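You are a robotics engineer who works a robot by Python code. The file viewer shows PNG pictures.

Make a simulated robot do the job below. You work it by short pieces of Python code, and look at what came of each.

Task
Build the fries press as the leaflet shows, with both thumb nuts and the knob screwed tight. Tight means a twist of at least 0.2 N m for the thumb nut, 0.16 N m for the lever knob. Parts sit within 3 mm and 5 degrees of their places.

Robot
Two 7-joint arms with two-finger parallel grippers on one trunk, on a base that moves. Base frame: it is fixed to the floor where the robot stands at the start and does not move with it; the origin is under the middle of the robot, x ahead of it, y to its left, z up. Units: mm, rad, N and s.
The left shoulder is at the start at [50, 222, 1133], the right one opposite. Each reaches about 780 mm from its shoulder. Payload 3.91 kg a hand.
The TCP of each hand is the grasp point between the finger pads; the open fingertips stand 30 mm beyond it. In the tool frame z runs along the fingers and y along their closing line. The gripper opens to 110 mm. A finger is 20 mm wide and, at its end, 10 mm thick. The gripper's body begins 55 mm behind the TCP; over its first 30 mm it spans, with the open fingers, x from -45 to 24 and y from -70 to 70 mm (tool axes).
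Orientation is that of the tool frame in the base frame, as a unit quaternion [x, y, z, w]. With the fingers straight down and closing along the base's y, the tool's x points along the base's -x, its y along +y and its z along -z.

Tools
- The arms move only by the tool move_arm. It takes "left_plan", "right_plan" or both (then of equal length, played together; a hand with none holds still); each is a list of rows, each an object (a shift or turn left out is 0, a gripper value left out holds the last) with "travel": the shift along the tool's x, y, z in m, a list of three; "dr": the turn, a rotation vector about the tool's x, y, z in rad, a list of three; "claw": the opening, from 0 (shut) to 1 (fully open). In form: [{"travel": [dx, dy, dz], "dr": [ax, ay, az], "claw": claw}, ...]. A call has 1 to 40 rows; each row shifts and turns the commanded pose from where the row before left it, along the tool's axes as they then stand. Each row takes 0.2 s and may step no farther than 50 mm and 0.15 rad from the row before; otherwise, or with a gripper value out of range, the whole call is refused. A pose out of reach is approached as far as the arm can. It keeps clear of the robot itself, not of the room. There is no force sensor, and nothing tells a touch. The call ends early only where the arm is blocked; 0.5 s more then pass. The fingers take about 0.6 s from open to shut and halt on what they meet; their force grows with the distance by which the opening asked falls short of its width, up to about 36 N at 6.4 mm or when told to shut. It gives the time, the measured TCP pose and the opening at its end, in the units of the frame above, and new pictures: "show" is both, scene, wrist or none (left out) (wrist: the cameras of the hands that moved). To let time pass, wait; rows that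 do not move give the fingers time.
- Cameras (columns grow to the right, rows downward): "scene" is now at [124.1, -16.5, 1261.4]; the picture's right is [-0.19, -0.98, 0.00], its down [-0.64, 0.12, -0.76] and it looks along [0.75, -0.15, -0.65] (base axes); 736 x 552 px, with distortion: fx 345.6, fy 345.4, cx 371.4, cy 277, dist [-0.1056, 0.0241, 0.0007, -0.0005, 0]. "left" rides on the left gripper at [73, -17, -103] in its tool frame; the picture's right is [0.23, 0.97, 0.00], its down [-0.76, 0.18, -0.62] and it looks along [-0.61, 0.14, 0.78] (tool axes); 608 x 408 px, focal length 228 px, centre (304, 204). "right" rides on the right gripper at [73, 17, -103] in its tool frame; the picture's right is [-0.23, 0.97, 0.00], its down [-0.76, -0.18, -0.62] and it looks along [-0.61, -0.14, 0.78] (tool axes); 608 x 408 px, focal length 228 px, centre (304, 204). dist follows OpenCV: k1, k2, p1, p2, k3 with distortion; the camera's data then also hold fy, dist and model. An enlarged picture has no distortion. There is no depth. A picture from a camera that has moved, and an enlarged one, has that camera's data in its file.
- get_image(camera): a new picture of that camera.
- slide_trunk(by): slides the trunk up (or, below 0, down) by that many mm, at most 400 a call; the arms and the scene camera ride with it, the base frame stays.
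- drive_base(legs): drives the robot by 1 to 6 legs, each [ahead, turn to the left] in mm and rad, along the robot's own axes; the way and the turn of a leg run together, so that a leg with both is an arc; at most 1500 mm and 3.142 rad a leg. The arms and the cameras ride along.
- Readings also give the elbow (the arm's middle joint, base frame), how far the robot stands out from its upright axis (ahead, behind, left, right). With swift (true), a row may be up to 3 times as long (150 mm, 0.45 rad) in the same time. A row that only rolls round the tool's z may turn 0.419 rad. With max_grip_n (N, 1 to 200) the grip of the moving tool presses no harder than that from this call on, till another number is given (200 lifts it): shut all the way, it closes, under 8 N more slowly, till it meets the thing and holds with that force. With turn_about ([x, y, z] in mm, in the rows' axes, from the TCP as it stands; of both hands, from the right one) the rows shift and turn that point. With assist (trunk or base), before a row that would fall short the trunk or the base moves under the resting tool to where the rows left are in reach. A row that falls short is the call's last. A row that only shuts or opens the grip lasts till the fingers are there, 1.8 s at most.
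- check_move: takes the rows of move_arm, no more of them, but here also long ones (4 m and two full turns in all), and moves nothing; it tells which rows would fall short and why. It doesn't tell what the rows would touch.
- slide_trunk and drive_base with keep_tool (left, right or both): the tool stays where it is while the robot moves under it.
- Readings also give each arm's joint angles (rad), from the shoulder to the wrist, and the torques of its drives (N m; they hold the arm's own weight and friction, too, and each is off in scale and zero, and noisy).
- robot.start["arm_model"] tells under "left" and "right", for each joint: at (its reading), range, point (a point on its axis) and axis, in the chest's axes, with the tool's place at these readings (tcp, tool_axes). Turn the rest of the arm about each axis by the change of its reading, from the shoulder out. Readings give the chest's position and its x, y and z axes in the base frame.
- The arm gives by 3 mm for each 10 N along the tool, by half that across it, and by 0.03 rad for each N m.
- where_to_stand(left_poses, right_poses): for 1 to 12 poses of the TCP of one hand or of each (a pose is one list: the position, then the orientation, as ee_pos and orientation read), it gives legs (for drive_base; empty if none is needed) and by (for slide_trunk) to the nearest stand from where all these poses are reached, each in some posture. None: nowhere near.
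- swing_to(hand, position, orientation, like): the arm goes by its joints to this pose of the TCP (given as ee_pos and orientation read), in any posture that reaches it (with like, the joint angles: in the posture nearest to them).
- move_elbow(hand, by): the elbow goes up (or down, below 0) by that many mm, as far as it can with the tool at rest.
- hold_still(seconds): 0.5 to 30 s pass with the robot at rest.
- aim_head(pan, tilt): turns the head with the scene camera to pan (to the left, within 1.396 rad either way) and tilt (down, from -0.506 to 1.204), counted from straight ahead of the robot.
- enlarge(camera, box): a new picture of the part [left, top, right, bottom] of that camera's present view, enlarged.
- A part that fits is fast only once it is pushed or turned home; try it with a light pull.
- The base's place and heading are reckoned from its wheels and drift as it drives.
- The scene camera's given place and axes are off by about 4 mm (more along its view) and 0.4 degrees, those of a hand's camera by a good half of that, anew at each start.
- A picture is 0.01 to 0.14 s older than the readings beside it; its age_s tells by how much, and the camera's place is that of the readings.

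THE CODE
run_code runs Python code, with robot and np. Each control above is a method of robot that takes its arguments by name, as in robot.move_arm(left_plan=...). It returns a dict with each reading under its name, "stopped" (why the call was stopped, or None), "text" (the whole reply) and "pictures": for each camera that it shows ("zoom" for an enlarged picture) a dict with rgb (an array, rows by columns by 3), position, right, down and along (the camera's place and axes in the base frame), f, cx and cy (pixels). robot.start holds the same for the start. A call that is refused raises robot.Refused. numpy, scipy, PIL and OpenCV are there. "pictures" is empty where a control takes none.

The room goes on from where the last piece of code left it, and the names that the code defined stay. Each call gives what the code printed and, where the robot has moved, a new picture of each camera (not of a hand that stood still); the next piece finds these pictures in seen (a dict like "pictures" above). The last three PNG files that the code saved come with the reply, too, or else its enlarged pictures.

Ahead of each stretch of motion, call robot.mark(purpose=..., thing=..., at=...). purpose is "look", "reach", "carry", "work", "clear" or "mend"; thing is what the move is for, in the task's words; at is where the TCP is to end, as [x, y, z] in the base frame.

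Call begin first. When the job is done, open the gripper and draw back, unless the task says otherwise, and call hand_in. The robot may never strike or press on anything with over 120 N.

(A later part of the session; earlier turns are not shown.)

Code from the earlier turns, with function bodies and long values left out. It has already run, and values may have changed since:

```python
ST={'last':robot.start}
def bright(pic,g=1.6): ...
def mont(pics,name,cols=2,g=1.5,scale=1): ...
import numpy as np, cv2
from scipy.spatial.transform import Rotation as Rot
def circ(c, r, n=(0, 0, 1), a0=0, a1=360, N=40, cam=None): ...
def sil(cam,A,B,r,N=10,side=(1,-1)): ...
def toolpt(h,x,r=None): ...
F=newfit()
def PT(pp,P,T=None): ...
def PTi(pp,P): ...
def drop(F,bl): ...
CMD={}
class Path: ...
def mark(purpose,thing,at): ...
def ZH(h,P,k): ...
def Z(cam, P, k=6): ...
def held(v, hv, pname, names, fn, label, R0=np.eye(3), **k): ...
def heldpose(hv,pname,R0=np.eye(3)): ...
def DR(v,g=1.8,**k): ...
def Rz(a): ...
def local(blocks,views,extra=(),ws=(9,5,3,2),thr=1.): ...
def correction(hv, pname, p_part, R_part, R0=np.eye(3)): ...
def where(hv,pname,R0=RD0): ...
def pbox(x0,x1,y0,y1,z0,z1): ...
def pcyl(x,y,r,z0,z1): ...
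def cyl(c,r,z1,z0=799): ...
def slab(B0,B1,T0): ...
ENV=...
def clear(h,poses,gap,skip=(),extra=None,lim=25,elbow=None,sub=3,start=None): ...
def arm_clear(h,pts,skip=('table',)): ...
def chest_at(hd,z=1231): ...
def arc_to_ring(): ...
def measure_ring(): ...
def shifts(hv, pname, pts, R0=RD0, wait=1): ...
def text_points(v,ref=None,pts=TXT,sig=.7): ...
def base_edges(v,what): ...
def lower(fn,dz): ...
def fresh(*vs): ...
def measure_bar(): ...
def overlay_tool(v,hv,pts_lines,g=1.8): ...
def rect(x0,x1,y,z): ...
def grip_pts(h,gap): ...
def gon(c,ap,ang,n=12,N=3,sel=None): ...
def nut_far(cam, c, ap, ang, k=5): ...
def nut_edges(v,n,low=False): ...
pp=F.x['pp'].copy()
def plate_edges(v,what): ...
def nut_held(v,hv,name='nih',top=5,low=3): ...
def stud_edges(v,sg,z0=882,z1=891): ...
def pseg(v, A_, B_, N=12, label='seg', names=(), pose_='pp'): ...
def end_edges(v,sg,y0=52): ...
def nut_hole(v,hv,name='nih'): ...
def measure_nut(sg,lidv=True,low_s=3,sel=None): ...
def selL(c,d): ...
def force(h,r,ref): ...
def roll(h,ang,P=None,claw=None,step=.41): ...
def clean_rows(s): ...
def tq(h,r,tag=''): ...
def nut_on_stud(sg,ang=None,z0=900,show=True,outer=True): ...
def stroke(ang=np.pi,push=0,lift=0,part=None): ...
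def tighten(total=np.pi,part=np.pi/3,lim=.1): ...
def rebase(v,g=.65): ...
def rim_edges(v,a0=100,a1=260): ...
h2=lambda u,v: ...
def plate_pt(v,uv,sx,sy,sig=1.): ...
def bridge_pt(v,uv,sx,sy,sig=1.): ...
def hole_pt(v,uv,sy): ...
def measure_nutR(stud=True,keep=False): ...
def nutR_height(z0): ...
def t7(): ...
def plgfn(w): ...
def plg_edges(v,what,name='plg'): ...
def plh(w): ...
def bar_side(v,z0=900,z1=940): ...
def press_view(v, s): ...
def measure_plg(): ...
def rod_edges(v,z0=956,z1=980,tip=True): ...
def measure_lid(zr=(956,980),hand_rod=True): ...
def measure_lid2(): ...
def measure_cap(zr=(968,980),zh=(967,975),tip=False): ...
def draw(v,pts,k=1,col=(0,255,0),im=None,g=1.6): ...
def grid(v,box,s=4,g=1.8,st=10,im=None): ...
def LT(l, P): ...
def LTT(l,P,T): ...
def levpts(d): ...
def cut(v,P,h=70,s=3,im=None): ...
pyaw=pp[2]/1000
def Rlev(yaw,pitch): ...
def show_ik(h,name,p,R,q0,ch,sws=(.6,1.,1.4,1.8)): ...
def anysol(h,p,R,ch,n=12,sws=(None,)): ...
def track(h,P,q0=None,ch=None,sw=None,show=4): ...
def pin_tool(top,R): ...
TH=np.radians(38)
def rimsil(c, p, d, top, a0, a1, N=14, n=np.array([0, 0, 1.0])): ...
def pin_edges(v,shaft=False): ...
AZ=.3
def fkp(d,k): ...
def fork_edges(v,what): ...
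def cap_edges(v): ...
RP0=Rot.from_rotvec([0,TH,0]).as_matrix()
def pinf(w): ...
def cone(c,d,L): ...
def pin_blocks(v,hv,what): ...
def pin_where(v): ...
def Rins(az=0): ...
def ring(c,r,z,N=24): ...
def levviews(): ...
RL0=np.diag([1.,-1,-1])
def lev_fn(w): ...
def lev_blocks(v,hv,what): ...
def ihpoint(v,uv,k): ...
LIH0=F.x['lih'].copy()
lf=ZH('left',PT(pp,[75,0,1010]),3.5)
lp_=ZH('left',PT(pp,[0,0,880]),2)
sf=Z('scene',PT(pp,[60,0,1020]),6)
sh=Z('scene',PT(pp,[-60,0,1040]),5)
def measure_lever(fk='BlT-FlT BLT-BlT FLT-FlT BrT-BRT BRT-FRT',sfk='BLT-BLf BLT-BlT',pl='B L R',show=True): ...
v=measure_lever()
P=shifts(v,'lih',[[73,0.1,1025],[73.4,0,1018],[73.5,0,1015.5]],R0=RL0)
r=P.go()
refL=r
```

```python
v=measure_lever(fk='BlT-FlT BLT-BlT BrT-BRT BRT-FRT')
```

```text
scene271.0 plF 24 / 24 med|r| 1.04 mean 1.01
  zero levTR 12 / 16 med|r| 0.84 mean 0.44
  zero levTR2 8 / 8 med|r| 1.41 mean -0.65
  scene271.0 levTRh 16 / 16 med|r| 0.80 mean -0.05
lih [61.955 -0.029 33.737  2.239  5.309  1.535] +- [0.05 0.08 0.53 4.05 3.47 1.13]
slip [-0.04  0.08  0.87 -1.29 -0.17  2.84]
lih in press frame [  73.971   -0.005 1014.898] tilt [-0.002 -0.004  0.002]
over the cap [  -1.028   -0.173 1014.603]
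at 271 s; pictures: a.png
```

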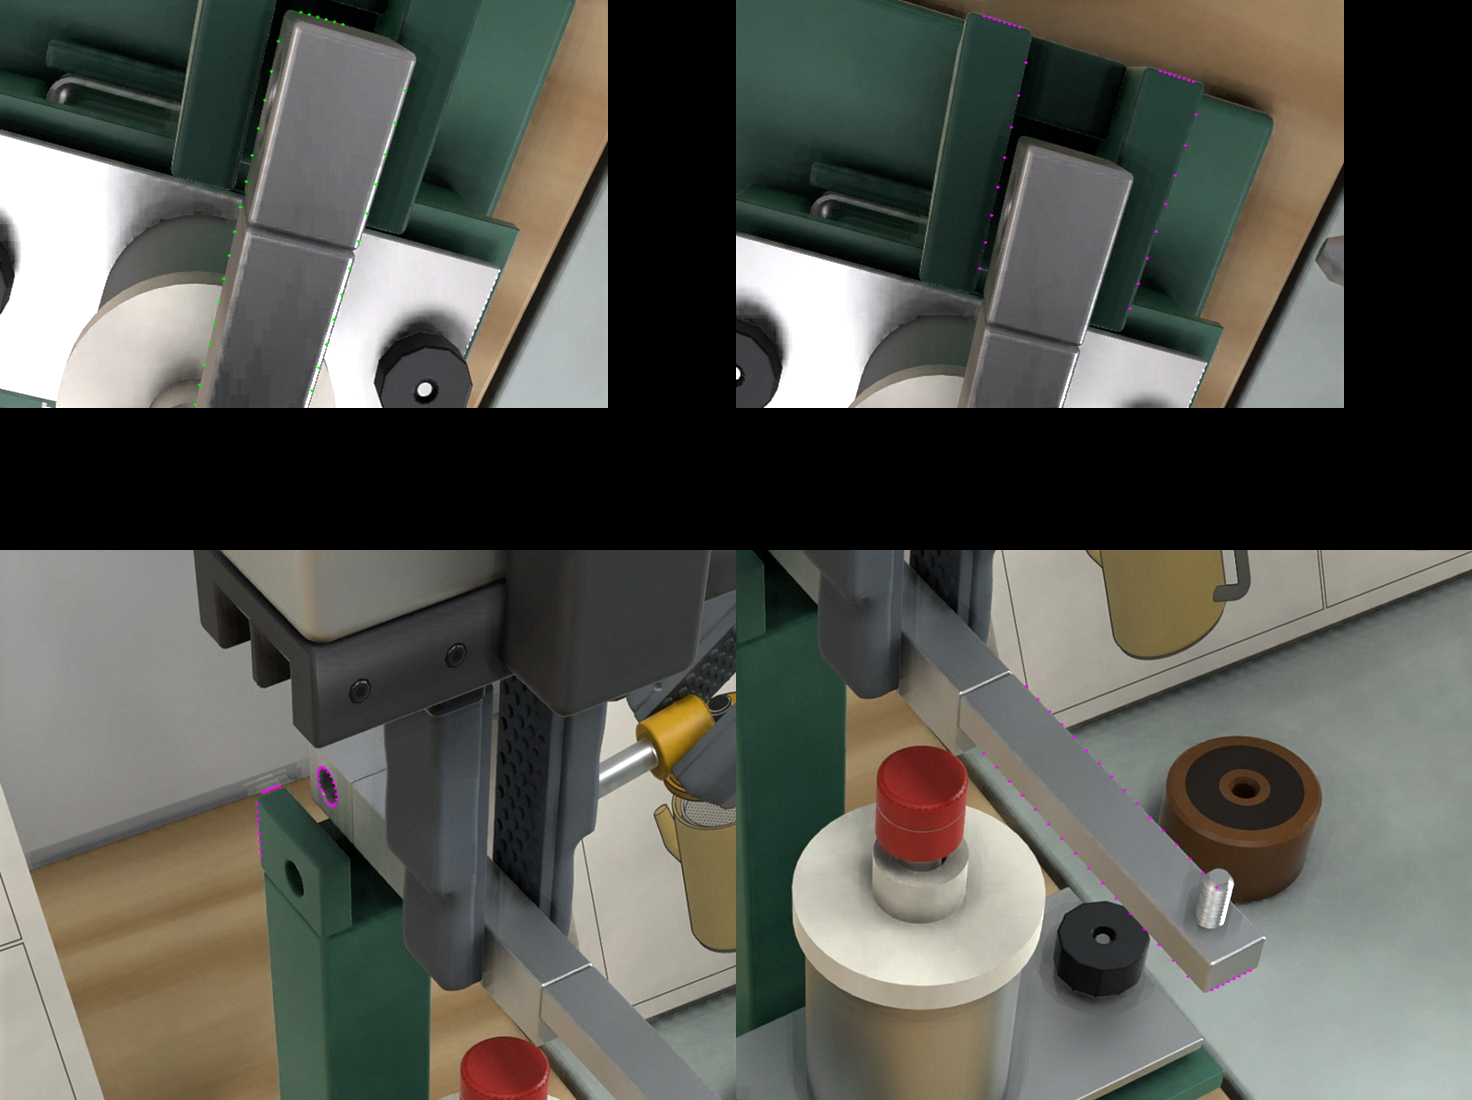

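```python
P=shifts(v,'lih',[[74,-.1,1011.5],[74,-.1,1006],[74.1,-.1,1000],[74.3,-.1,996],[74.6,-.1,993.8]],R0=RL0)
r=P.go();print(np.round(force('left',r,refL),1))
```

```text
t 272.3 left [ 829.592 -574.447 1028.3  ] err [-0.5 -1.1 -0.2] [-1.  7. -6.] gap 13.1 
  q [1.534, -0.161, -1.562, 1.033, -1.609, 1.562, 1.552] tq [20.4, 0.68, 6.9, 0.14, -0.04, -0.14, -0.06] elbow [751.7, -293.6, 1220.3] chest z 1232.0 stopped: None
[0.  0.3 1.8]
at 272 s; pictures: scene, left
```

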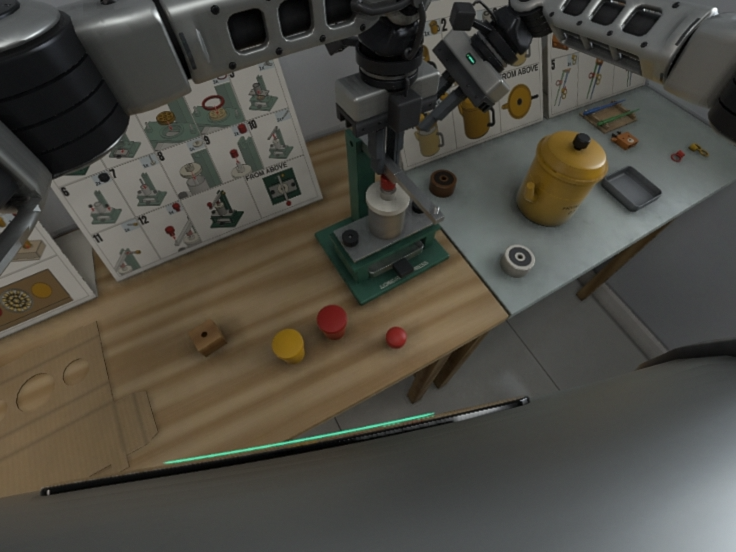

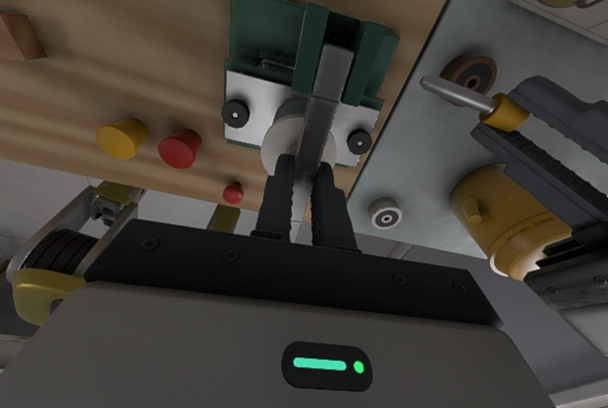

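```python
def measure_lever2():
    v1,v2=levviews();lf=ZH('left',PT(pp,[75,0,1010]),3.5);lp_=ZH('left',PT(pp,[0,0,880]),2);s=Z('scene',PT(pp,[0,0,905]),3.6);vf=ZH('right',PT(pp,[75,-17,1000]),6)
    p,R=heldpose(v1,'lih',RL0);sf=Z('scene',p+R.apply([-10,0,0]),6);sh=Z('scene',p+R.apply([-140,0,12]),6);fresh(v1,s)
    drop(F,[b for b in F.blocks if 'lih' in b['names']]);F.par('lih',F.x['lih'],[1,.2,.3,3,5,2])
    new=plate_edges(lp_,'B L R')+fork_edges(lf,'BlT-FlT BLT-BlT BrT-BRT BRT-FRT')+text_points(s)+plate_edges(s,'F')+fork_edges(sf,'BLT-BLf')
    local(new,[v1,s],[],ws=(10,5,3))
    nl=lev_blocks(v1,v1,'TR EB')+lev_blocks(v2,v1,'TR2')+lev_blocks(sh,v1,'TRh BLh EH')
    local(new+nl,[v1,s],['lih'],ws=(5,3,2));F.report(new+nl,lim=.6);print('slip',np.round(F.x['lih']-LIH0,2))
    p,R=where(v1,'lih',RL0);print('over the cap',PTi(pp,p+R.apply([-75,0,0])))
    mont([DR(lf,2.4),DR(v1,2.4),DR(sf),bright(vf,2.5)],'a.png');return v1
v=measure_lever2()
```

```text
left272.3 fkBlT-FlT 8 / 8 med|r| 0.81 mean 0.04
  left272.3 fkBLT-BlT 0 / 8 med|r| 0.00 mean 0.00
  scene272.3 plF 23 / 24 med|r| 0.60 mean 0.59
  zero levTR 13 / 16 med|r| 0.62 mean 0.19
  zero levTR2 7 / 8 med|r| 1.79 mean -1.12
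slip [-0.04  0.13  0.71 -1.28 -3.57  3.78]
lih in press frame [ 73.402  -0.092 994.094] tilt [-0.001 -0.002  0.002]
over the cap [ -1.598  -0.232 993.936]
at 272 s; pictures: a.png
```

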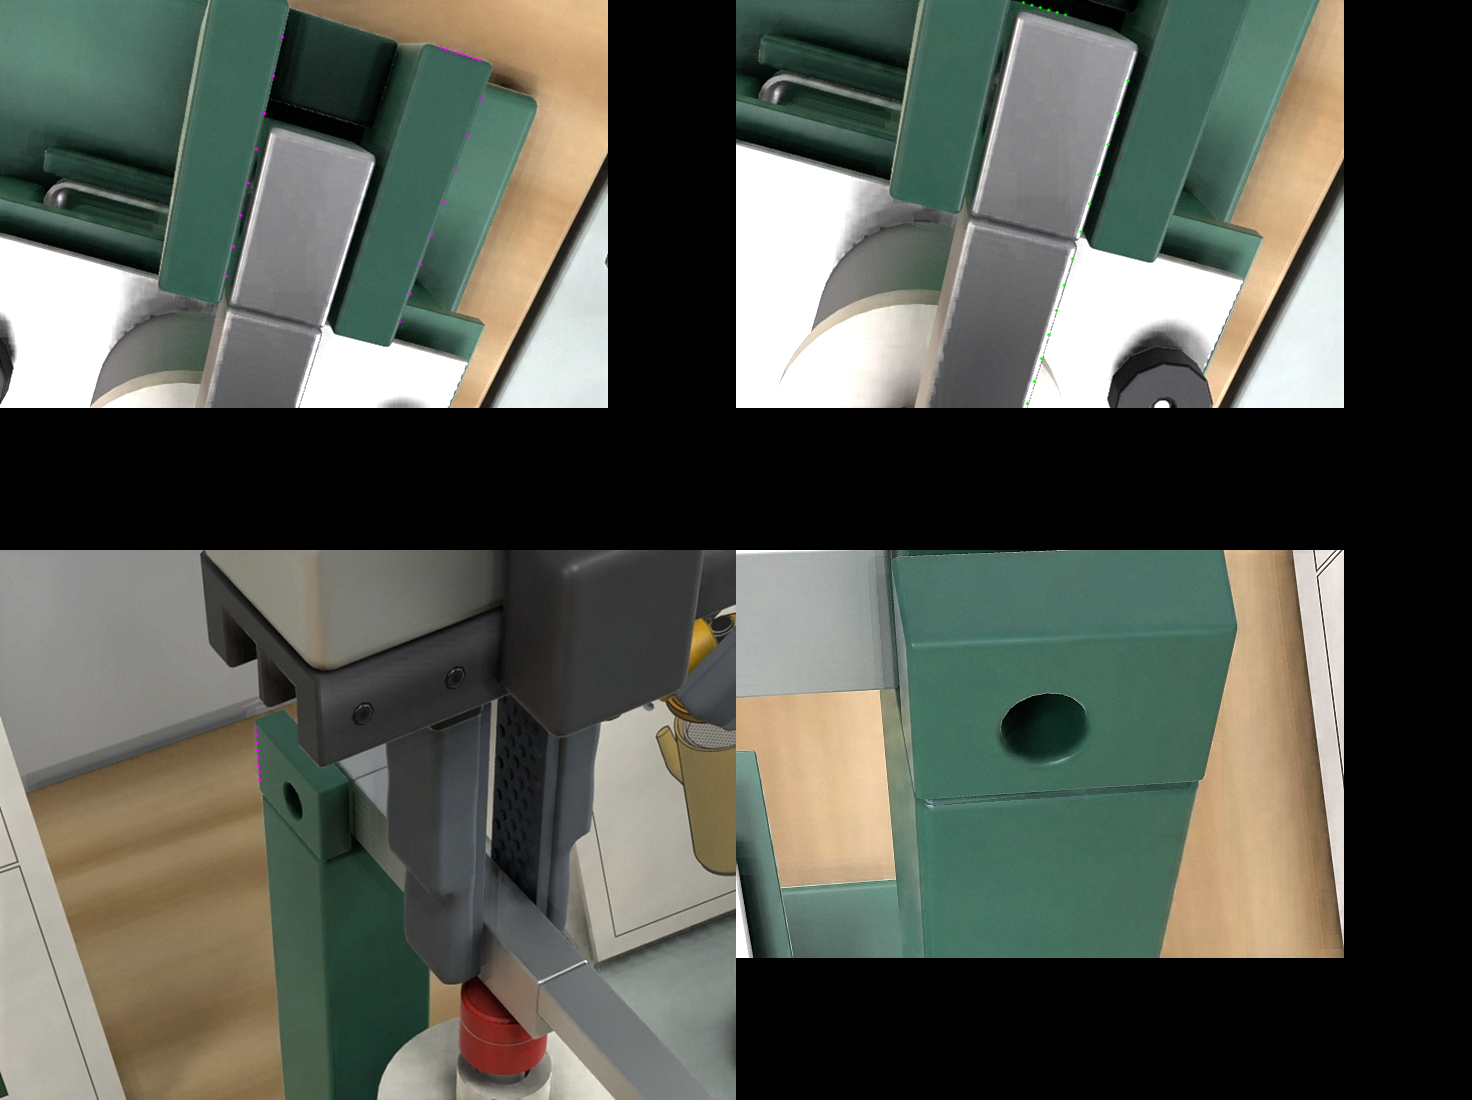

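```python
refL=ST['last']
P=shifts(v,'lih',[[74.9,-.1,993.2],[75.0,-.1,991.6]],R0=RL0)
r=P.go();print(np.round(force('left',r,refL),1))
```

```text
t 273.1 left [ 831.091 -574.045 1026.3  ] err [-0.6 -1.   0.3] [-1.  7. -6.] gap 13.1 
  q [1.529, -0.164, -1.564, 1.025, -1.611, 1.557, 1.545] tq [20.43, -0.08, 6.81, 0.04, -0.06, -0.16, -0.04] elbow [752.0, -295.3, 1217.4] chest z 1232.0 stopped: None
[0.  0.3 0.2]
at 273 s; pictures: scene
```

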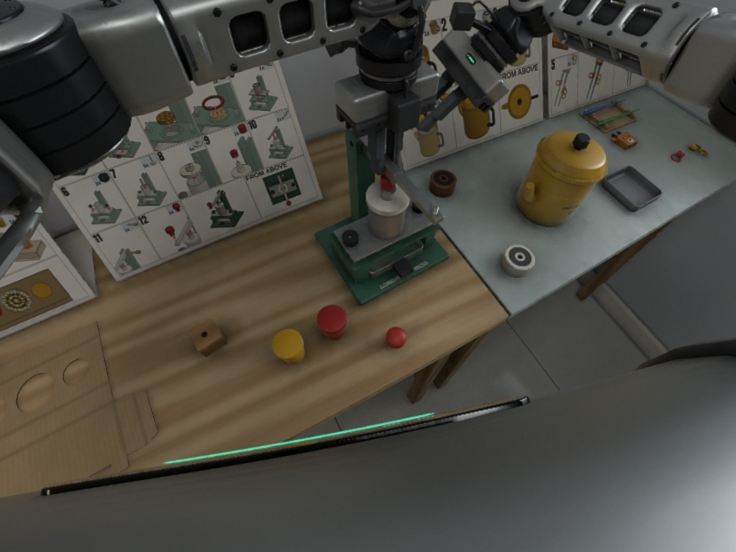

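```python
v=measure_lever2()
```

```text
left273.1 fkBLT-BlT 0 / 8 med|r| 0.00 mean 0.00
  zero levTR2 8 / 8 med|r| 1.09 mean -0.78
slip [-0.04  0.05  0.71 -1.75 -3.28  3.45]
lih in press frame [ 74.888  -0.621 991.514] tilt [-0.002 -0.001  0.002]
over the cap [ -0.112  -0.764 991.421]
at 273 s; pictures: a.png
```

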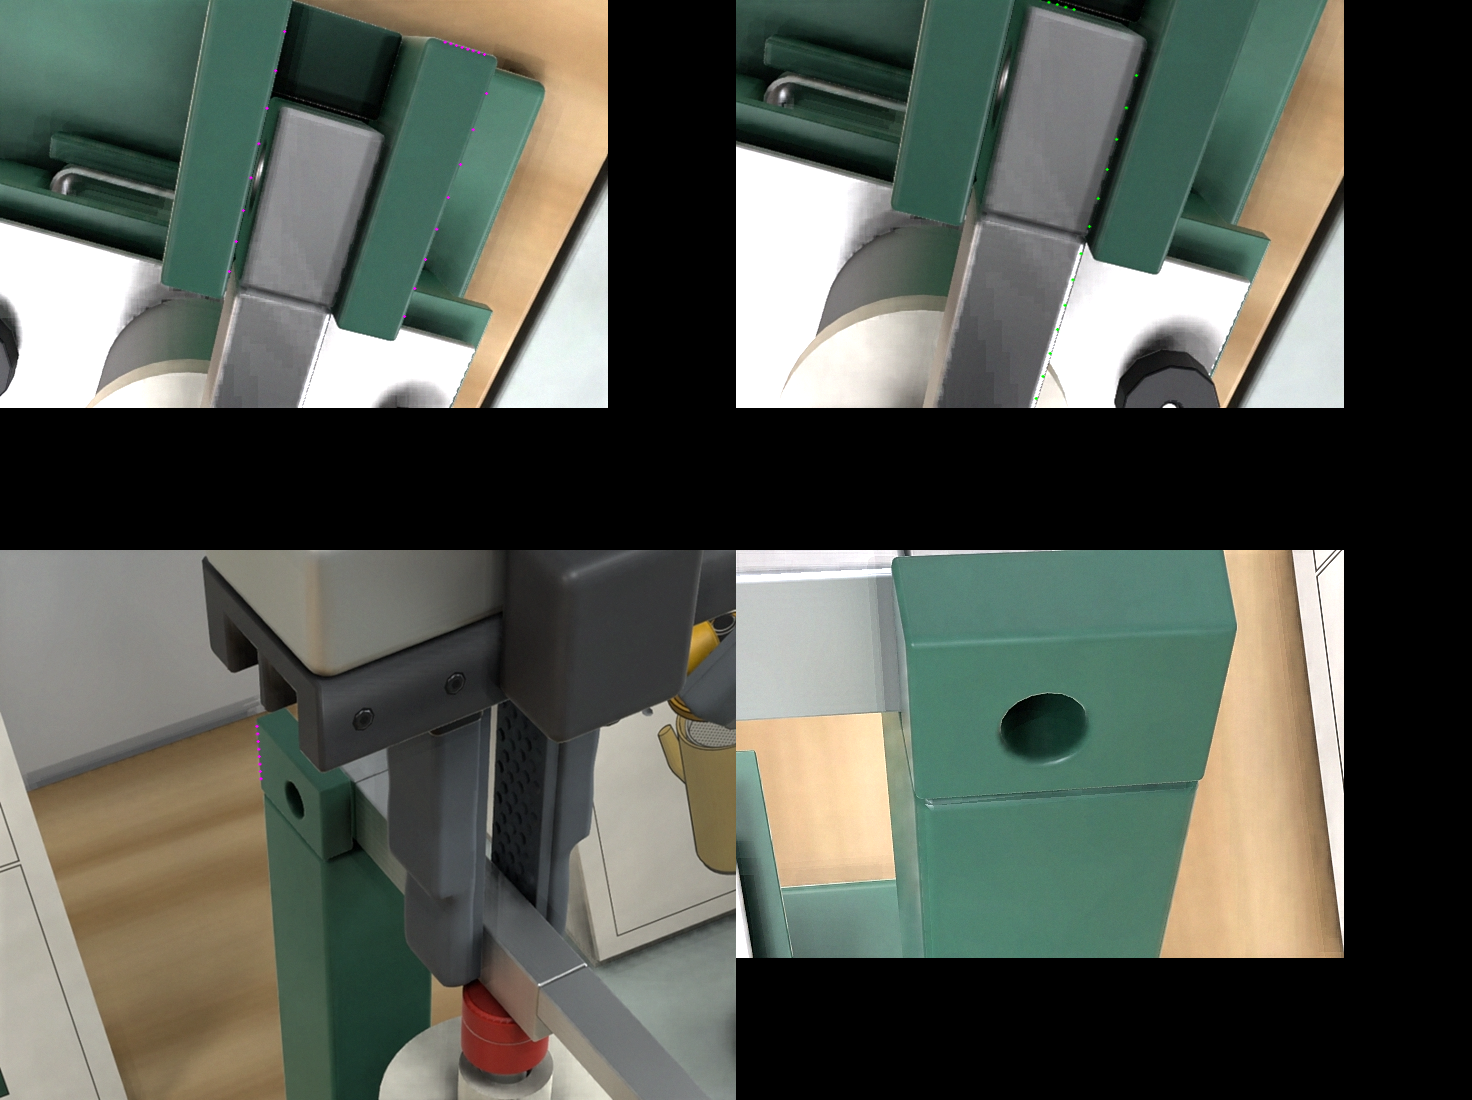

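```python
LEVSET=heldpose(v,'lih',RL0)
mark('clear','lever',[760,-300,1150])
r=Path('left').grip(22/110).wait().go()
```

```text
t 273.9 left [ 831.192 -574.245 1026.3  ] err [-0.5 -1.2  0.3] [ 4. -4. -2.] gap 22.1 
  q [1.529, -0.169, -1.562, 1.011, -1.606, 1.562, 1.536] tq [19.97, 0.2, 6.46, -0.1, -0.03, -0.02, -0.01] elbow [751.9, -296.1, 1216.4] chest z 1232.0 stopped: None
at 274 s; pictures: scene, left
```

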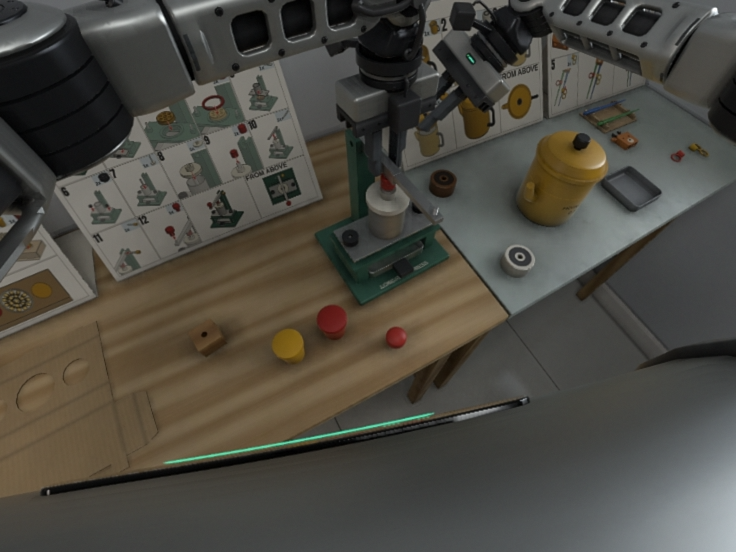

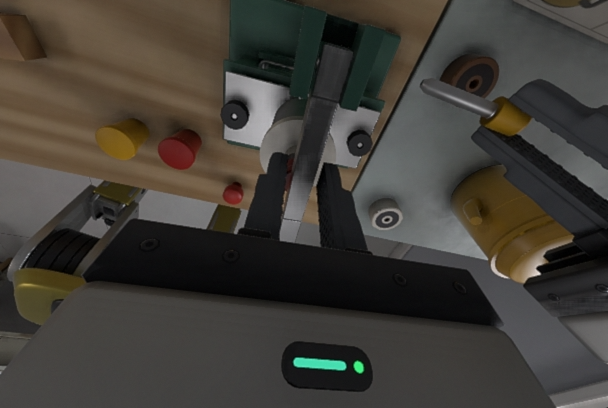

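```python
v=measure_lever2()
```

```text
left273.9 fkBLT-BlT 0 / 8 med|r| 0.00 mean 0.00
  zero levTR 13 / 16 med|r| 0.66 mean -0.32
  zero levTR2 8 / 8 med|r| 1.19 mean -0.69
slip [ 0.11 -0.06  0.85 -2.4   6.17  3.31]
lih in press frame [ 74.851  -0.636 990.933] tilt [ 0.002 -0.003  0.001]
over the cap [ -0.149  -0.691 990.71 ]
at 274 s; pictures: a.png
```

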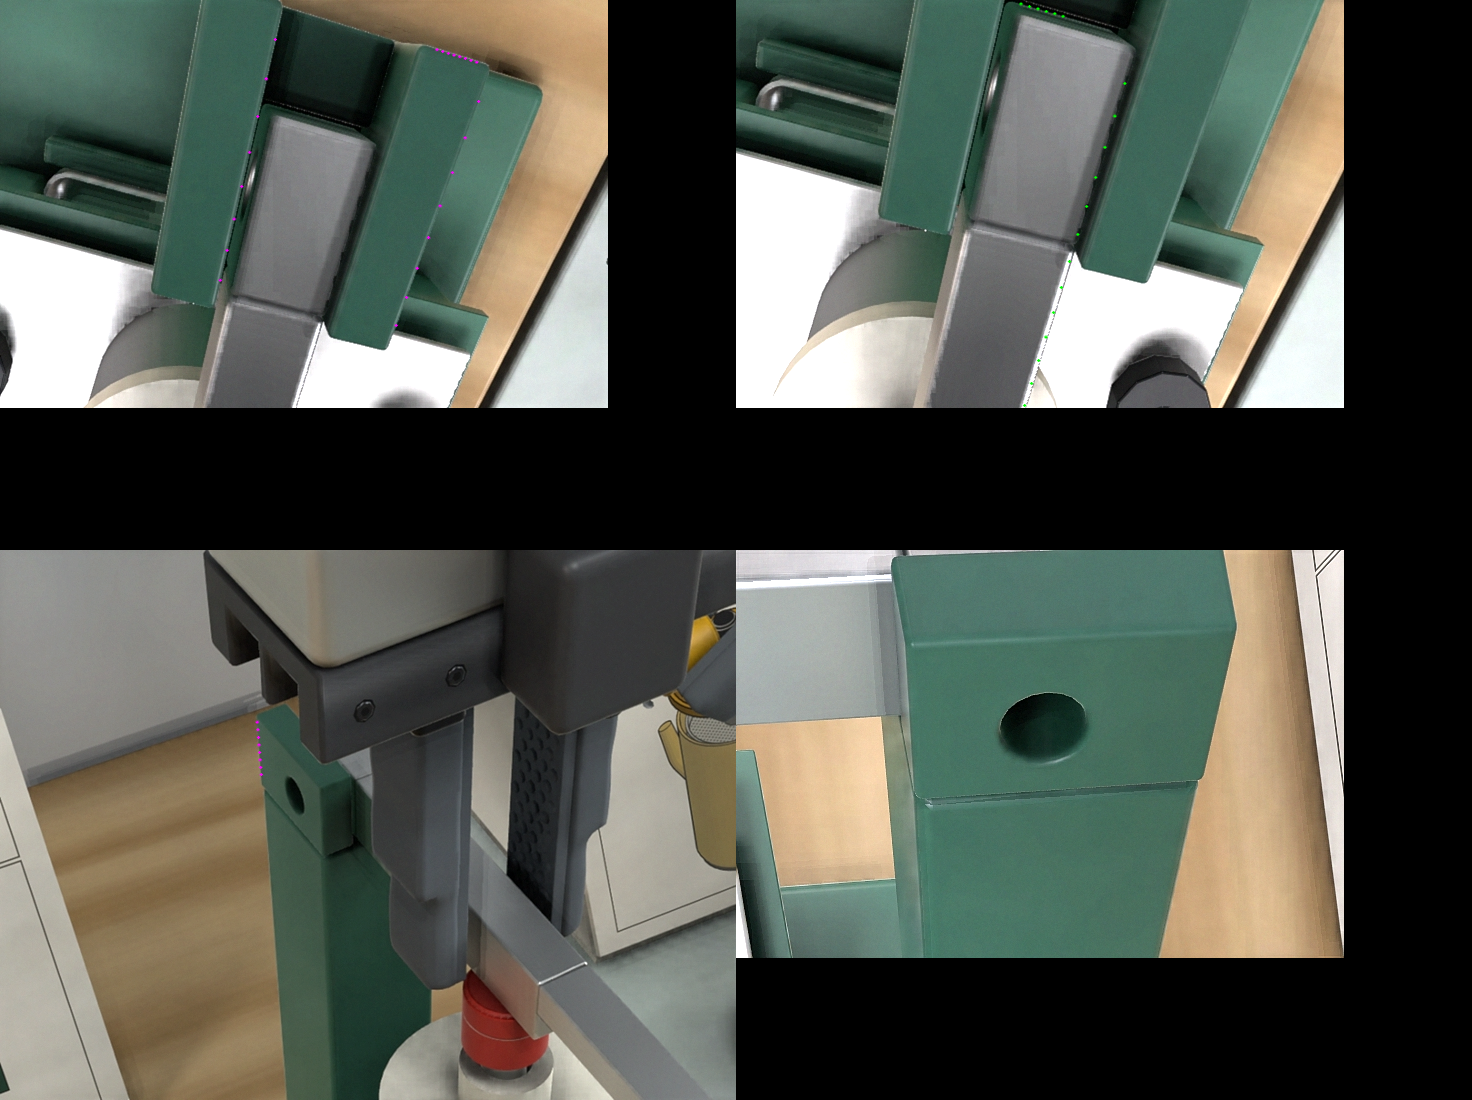

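```python
ENV['lever']=pbox(-110,84,-8,7,991.5,1010);ENV['lstud']=pcyl(-100,-.7,3,1010,1022)
Rr=Rlev(pyaw+.8,0);pr=np.array([770,-290,1140.])
P=Path('left').by([0,0,10],n=1,claw=36/110).by([0,0,24],n=1).curve(pr,Rr,v0=(0,30,70),v1=(20,-100,0),rspan=(.15,1.),claw=60/110)
track('left',P.P,show=3);clear('left',P.P,36,start=CMD['left'],lim=40)
mark('clear','lever',pr)
r=P.go()
```

```text
0 [ 832. -573. 1036.] e 0.000 [ 1.54 -0.17 -1.55  1.02 -1.6   1.57  1.54] marg 0.24 elbow [ 751. -295. 1225.] d 531 [(171, 'lever')]
3 [ 825. -530. 1102.] e 0.000 [ 1.65 -0.   -1.47  1.25 -1.52  1.69  1.66] marg 0.32 elbow [ 766. -249. 1257.] d 498 [(238, 'post')]
6 [ 798. -414. 1133.] e 0.000 [ 1.68  0.39 -1.41  1.74 -1.43  1.75  2.14] marg 0.25 elbow [ 770. -132. 1267.] d 409 [(310, 'post')]
9 [ 773. -304. 1140.] e 0.000 [ 1.7   0.77 -1.37  2.06 -1.35  1.78  2.43] marg 0.22 elbow [ 731.  -26. 1265.] d 336 [(332, 'wall')]
10 [ 770. -290. 1140.] e 0.000 [ 1.7   0.82 -1.36  2.09 -1.34  1.79  2.46] marg 0.22 elbow [ 723.  -13. 1264.] d 329 [(334, 'wall')]
clearance: finger-cap 10 (row 0), finger-lever 10 (row 0), finger-rod 19 (row 0), finger-boss 34 (row 0), finger-post 38 (row 0)
t 276.6 left [ 769.422 -288.203 1139.   ] err [-0.6  1.8 -1. ] [0. 0. 3.] gap 59.9 
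  q [1.698, 0.827, -1.361, 2.091, -1.34, 1.787, 2.452] tq [14.02, 0.75, 6.88, -1.49, -0.07, -0.1, -0.07] elbow [721.0, -15.9, 1263.6] chest z 1232.0 stopped: None
at 277 s; pictures: scene, left
```

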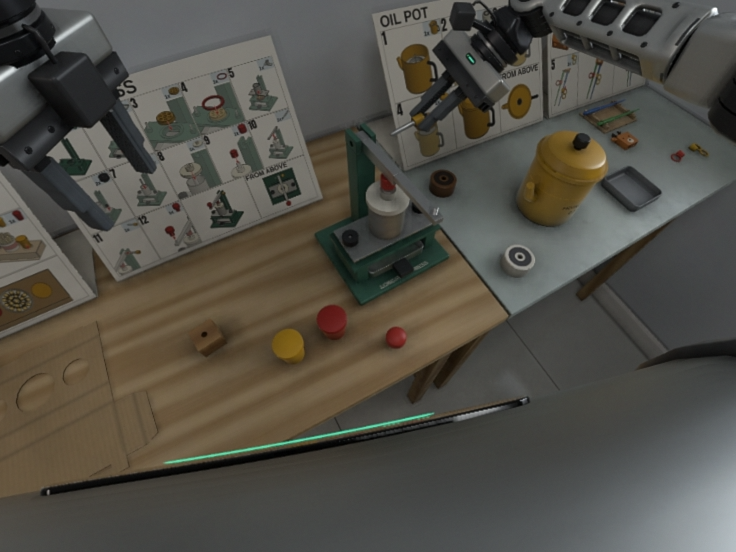

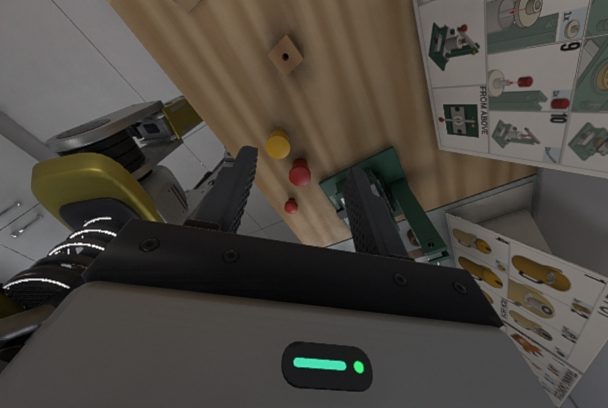

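```python
def measure_pin(what='shaft cone tip sh top',swhat='shaft cone tip',fk='FrT-BrT BRT-BRf FRf-BRf hR',free=True,lwhat=None):
    vp=ZH('right',PT(pp,[0,-10,890]),2.2);vf=ZH('right',PT(pp,[75,-17,998]),5);vi=ZH('right',toolpt('right',[17,0,42]),3.6)
    s=Z('scene',PT(pp,[0,0,905]),3.6);sf=Z('scene',PT(pp,[75,-25,1000]),6);fresh(vp,s)
    drop(F,[b for b in F.blocks if 'pih' in b['names']]);F.par('pih',F.x['pih'],[.5,.3,.5,5,15,1e-6]);F.par('pinL',F.x['pinL'],[.1,.2,.1])
    new=plate_edges(vp,'F B R')+fork_edges(vf,fk)+text_points(s)+plate_edges(s,'F')+fork_edges(sf,'BLT-BLf BLT-BlT BrT-BRT BRT-FRT FRT-FRf hL')
    local(new,[vp,s],[],ws=(10,5,3))
    npin=pin_blocks(vi,vp,what)+(pin_blocks(sf,vp,swhat) if swhat else [])
    local(new+npin,[vp,s],['pih'],ws=(8,4,2));F.report(new+npin,lim=.6);F.show('pih');pin_where(vp)
    mont([DR(vf,2.),DR(vi,2.),DR(sf),DR(vp)],'a.png');return vp
v=measure_pin()
fk=F.x['fork'];HOLE=np.array([fk[7],0,fk[8]]);PL=F.x['pinL'][0]
def pin_pose(tip_y,dx=0,dz=0,az=AZ):
    Rpart=Rins(az)*Rot.from_matrix(RP0)
    return PT(pp,[HOLE[0]+dx,tip_y-PL,HOLE[2]+dz]),Rpart
pc,Rc=correction(v,'pih',*pin_pose(-24),RP0);print(PTi(pp,pc),(CMD['right'][1].inv()*Rc).as_rotvec())
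ph_,Rh_=correction(v,'pih',*pin_pose(25),RP0)
P=Path('right').curve(pc,Rc,v0=(0,0,8),v1=Rz(pyaw).apply([0,-14,0]),step=12,ang=.08,rspan=(0,.7))
q=track('right',P.P+[(ph_,Rh_)],show=2)
AX=np.array([np.sin(TH+.029),0,np.cos(TH+.029)]);pinpts=[('pin',F.x['pih'][:3]+np.outer(np.linspace(10,56,10),AX),4)]
clear('right',P.P,16,extra=pinpts,start=CMD['right'],lim=70);clear('right',[(ph_,Rh_)],16,lim=70)
```

```text
scene276.6 txt-42 [0.  0.6]
  scene276.6 fkhL 16 / 16 med|r| 1.04 mean -0.93
  scene276.6 pincone 8 / 8 med|r| 0.64 mean 0.65
pih [-2.526 -0.163 20.028  0.931 30.593  0.   ] +- [0.14 0.13 0.23 3.32 4.01 0.  ]
pin tip [ 77.67 -52.72 987.4 ] axis [ 0.062  0.977 -0.203]
[  71.735  -97.094 1015.949] [-0.002  0.214 -0.001]
0 [ 910. -680. 1019.] e 0.000 [ 1.42  0.71 -1.55  1.03  2.26 -1.27  1.26] marg 0.60 elbow [ 605. -832. 1196.] d 530 [(125, 'oilpot')]
2 [ 909. -669. 1018.] e 0.000 [ 1.37  0.66 -1.5   0.93  2.36 -1.34  1.18] marg 0.51 elbow [ 612. -822. 1183.] d 541 [(108, 'oilpot')]
4 [ 908. -659. 1016.] e 0.000 [ 1.34  0.65 -1.48  0.92  2.39 -1.35  1.16] marg 0.47 elbow [ 614. -819. 1177.] d 543 [(102, 'oilpot')]
6 [ 899. -609. 1016.] e 0.000 [ 1.34  0.66 -1.5   1.12  2.36 -1.21  1.28] marg 0.50 elbow [ 611. -821. 1176.] d 518 [(119, 'oilpot')]
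clearance: pin-post 6 (row 5), pin-lever 15 (row 5), finger-post 50 (row 5), finger-lever 60 (row 5), pin-lidOn 65 (row 5), pin-cap 68 (row 5), pin-barrel 69 (row 5)
clearance: finger-post 1 (row 0), finger-lever 11 (row 0), finger-lidOn 49 (row 0), finger-cap 52 (row 0), finger-barrel 54 (row 0), finger-rod 57 (row 0), finger-boss 59 (row 0)
at 277 s; pictures: a.png
```

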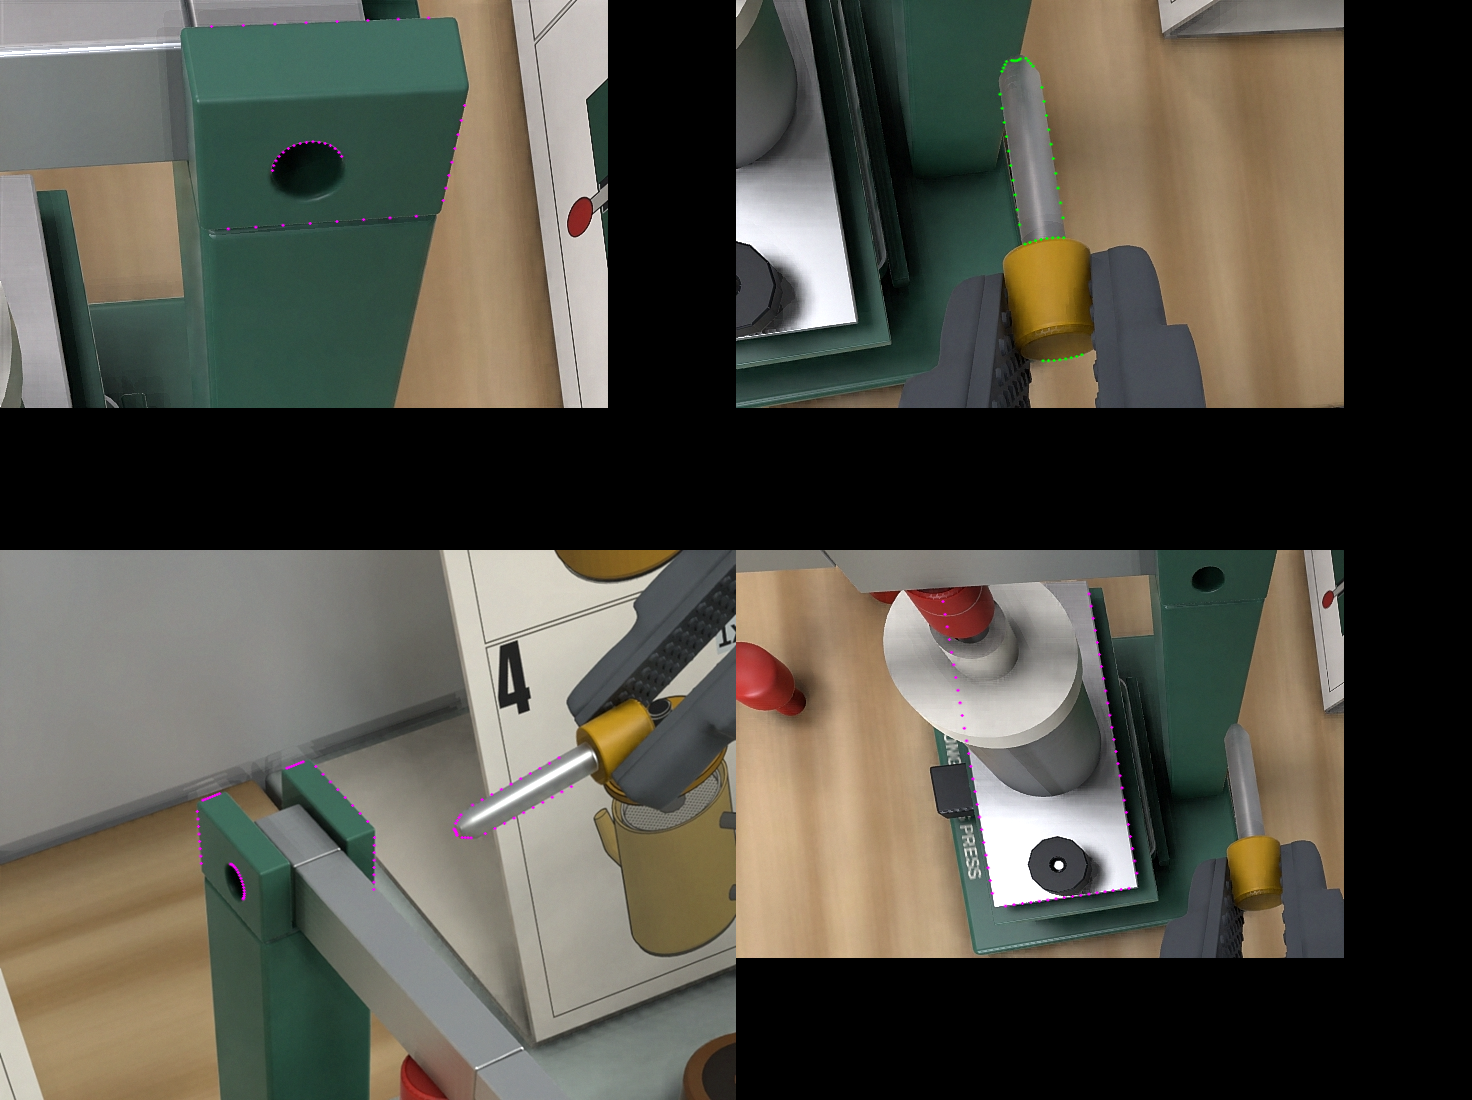

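```python
mark('carry','pin',ph_)
r=P.wait().go()
```

```text
t 278.3 right [ 907.771 -658.073 1015.1  ] err [ 0.2 -1.  -0.8] [ 5. -0. -3.] gap 14.2 
  q [1.339, 0.646, -1.471, 0.925, 2.372, -1.353, 1.173] tq [14.31, 1.84, 4.91, 0.92, 0.72, 0.04, -0.05] elbow [614.2, -817.1, 1177.4] chest z 1232.0 stopped: None
at 278 s; pictures: scene, right
```

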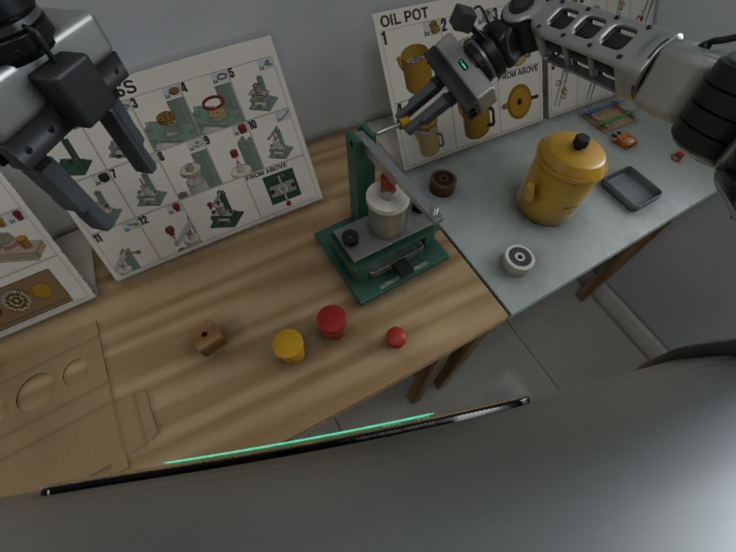

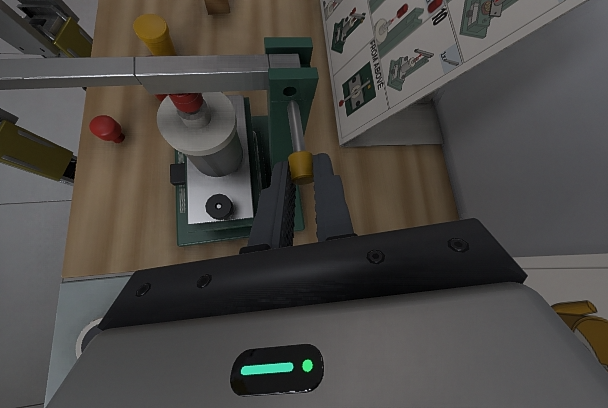

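```python
v=measure_pin();print(HOLE)
```

```text
scene278.3 txt-42 [-0.   0.7]
  scene278.3 txt-30 [-0.   0.6]
  scene278.3 fkhL 16 / 16 med|r| 1.08 mean -0.96
  zero pintip 1 / 6 med|r| 1.61 mean -1.61
  zero pintop 6 / 8 med|r| 0.69 mean -0.74
  scene278.3 pintip 5 / 6 med|r| 0.81 mean -1.07
pih [-2.527 -0.235 20.042 -0.57  30.767  0.   ] +- [0.15 0.12 0.24 3.33 4.3  0.  ]
pin tip [  75.6   -24.21 1001.53] axis [-0.001  1.    -0.002]
[  75.166    0.    1001.287]
at 278 s; pictures: a.png
```

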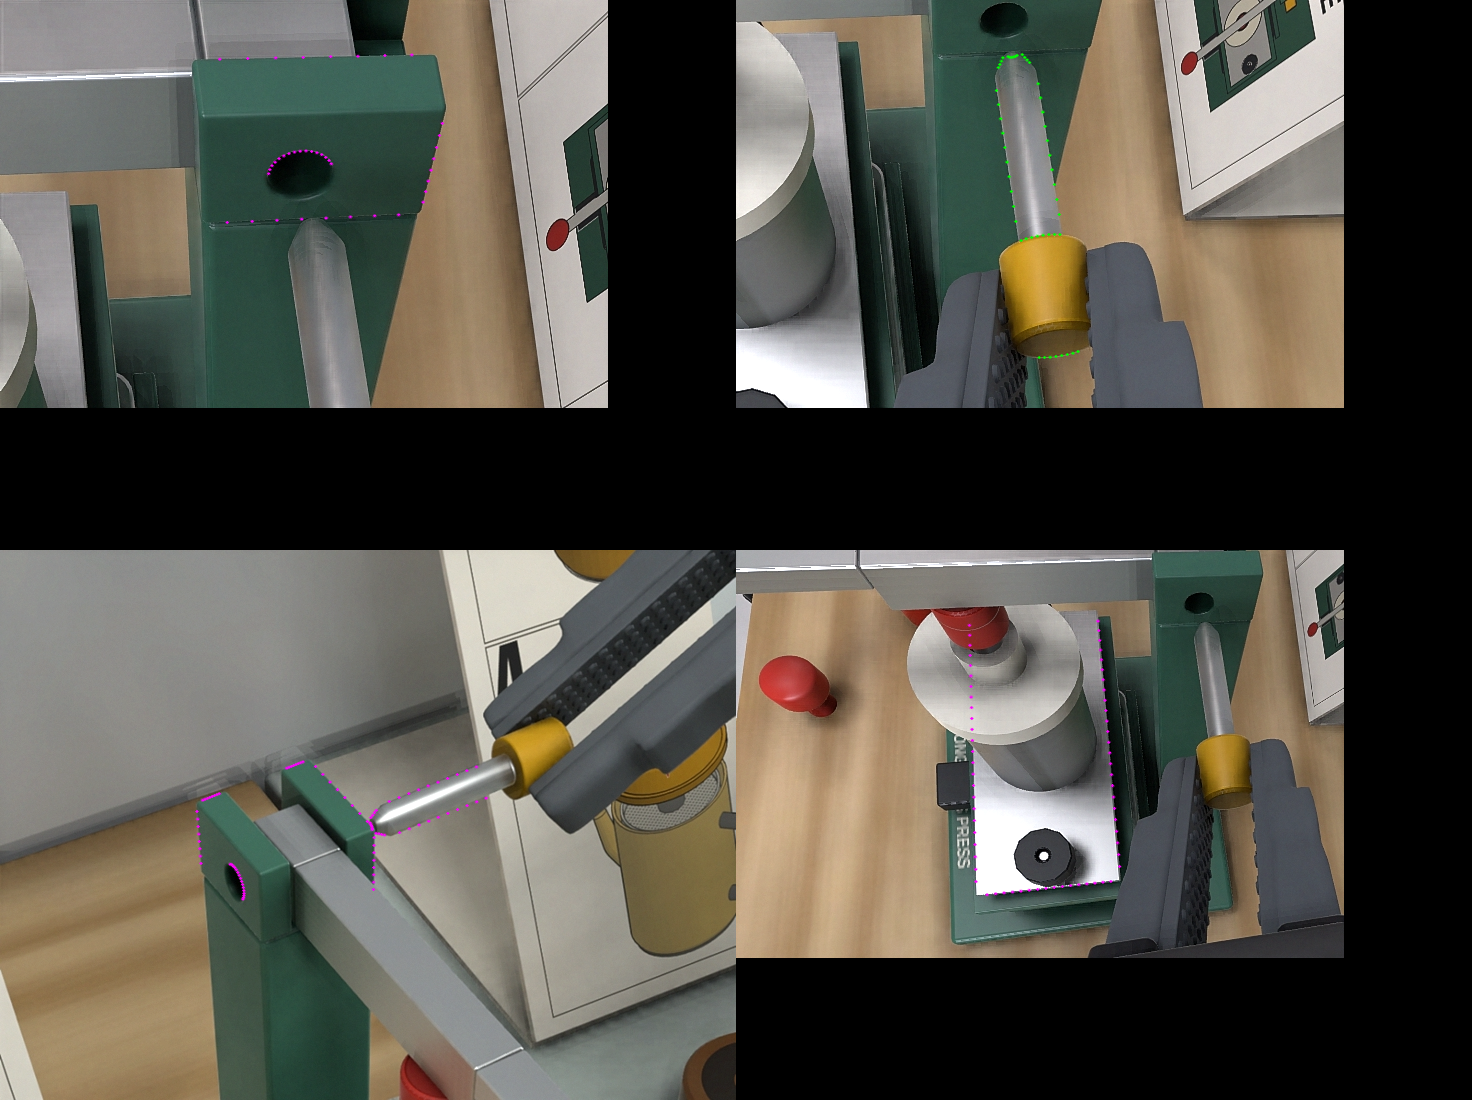

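```python
ref=ST['last'];mark('work','pin',ph_)
PL=F.x['pinL'][0]
P=shifts(v,'pih',[[75.3,y-PL,1001.3] for y in (-20,-15,-10,-5,0,4)],R0=RP0,wait=0)
r=P.go();print(np.round(Rz(-pyaw).apply(force('right',r,ref)),1))
```

```text
t 279.9 right [ 901.745 -630.679 1015.1  ] err [-0.3 -1.2 -0.5] [ 5. -0. -3.] gap 14.2 
  q [1.328, 0.66, -1.468, 1.045, 2.351, -1.272, 1.243] tq [13.76, 1.89, 5.1, 1.08, 0.72, 0.08, -0.04] elbow [608.5, -819.9, 1175.3] chest z 1232.0 stopped: None
[-0.2 -0.3  0.2]
at 280 s; pictures: scene, right
```

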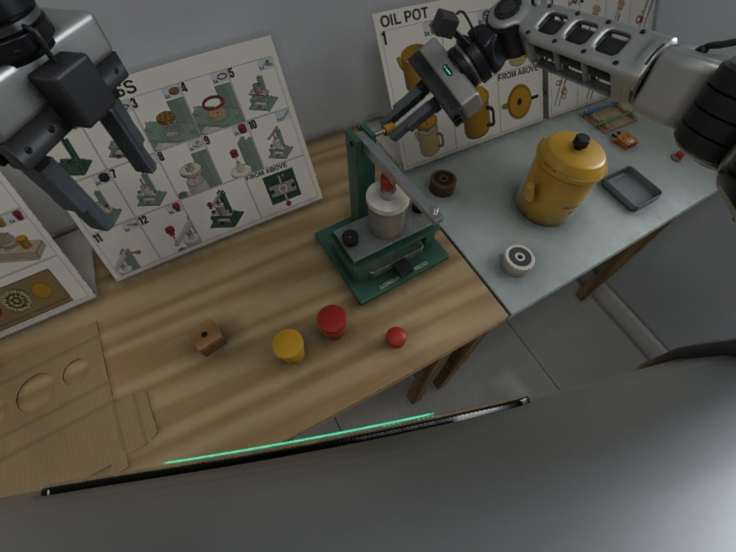

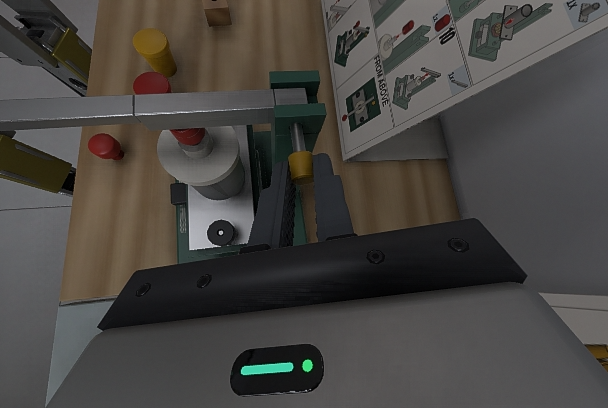

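```python
_pinf=pinf
def pinf(w):
    if w=='stub': return lambda c,d,L:sil(c,[0,0,d[1]+6],[0,0,d[1]+14],d[3],N=5)
    return _pinf(w)
v=measure_pin(what='stub sh top',swhat=None,fk='FrT-BrT BRT-BRf')
```

```text
scene279.9 txt-30 [-0.   0.6]
  scene279.9 fkhL 16 / 16 med|r| 0.97 mean -0.86
pih [-2.67  -0.262 20.314 -1.202 42.773  0.   ] +- [ 0.19  0.13  0.38  4.62 11.69  0.  ]
pin tip [  74.96    3.81 1001.45] axis [-0.005  1.     0.01 ]
at 280 s; pictures: a.png
```

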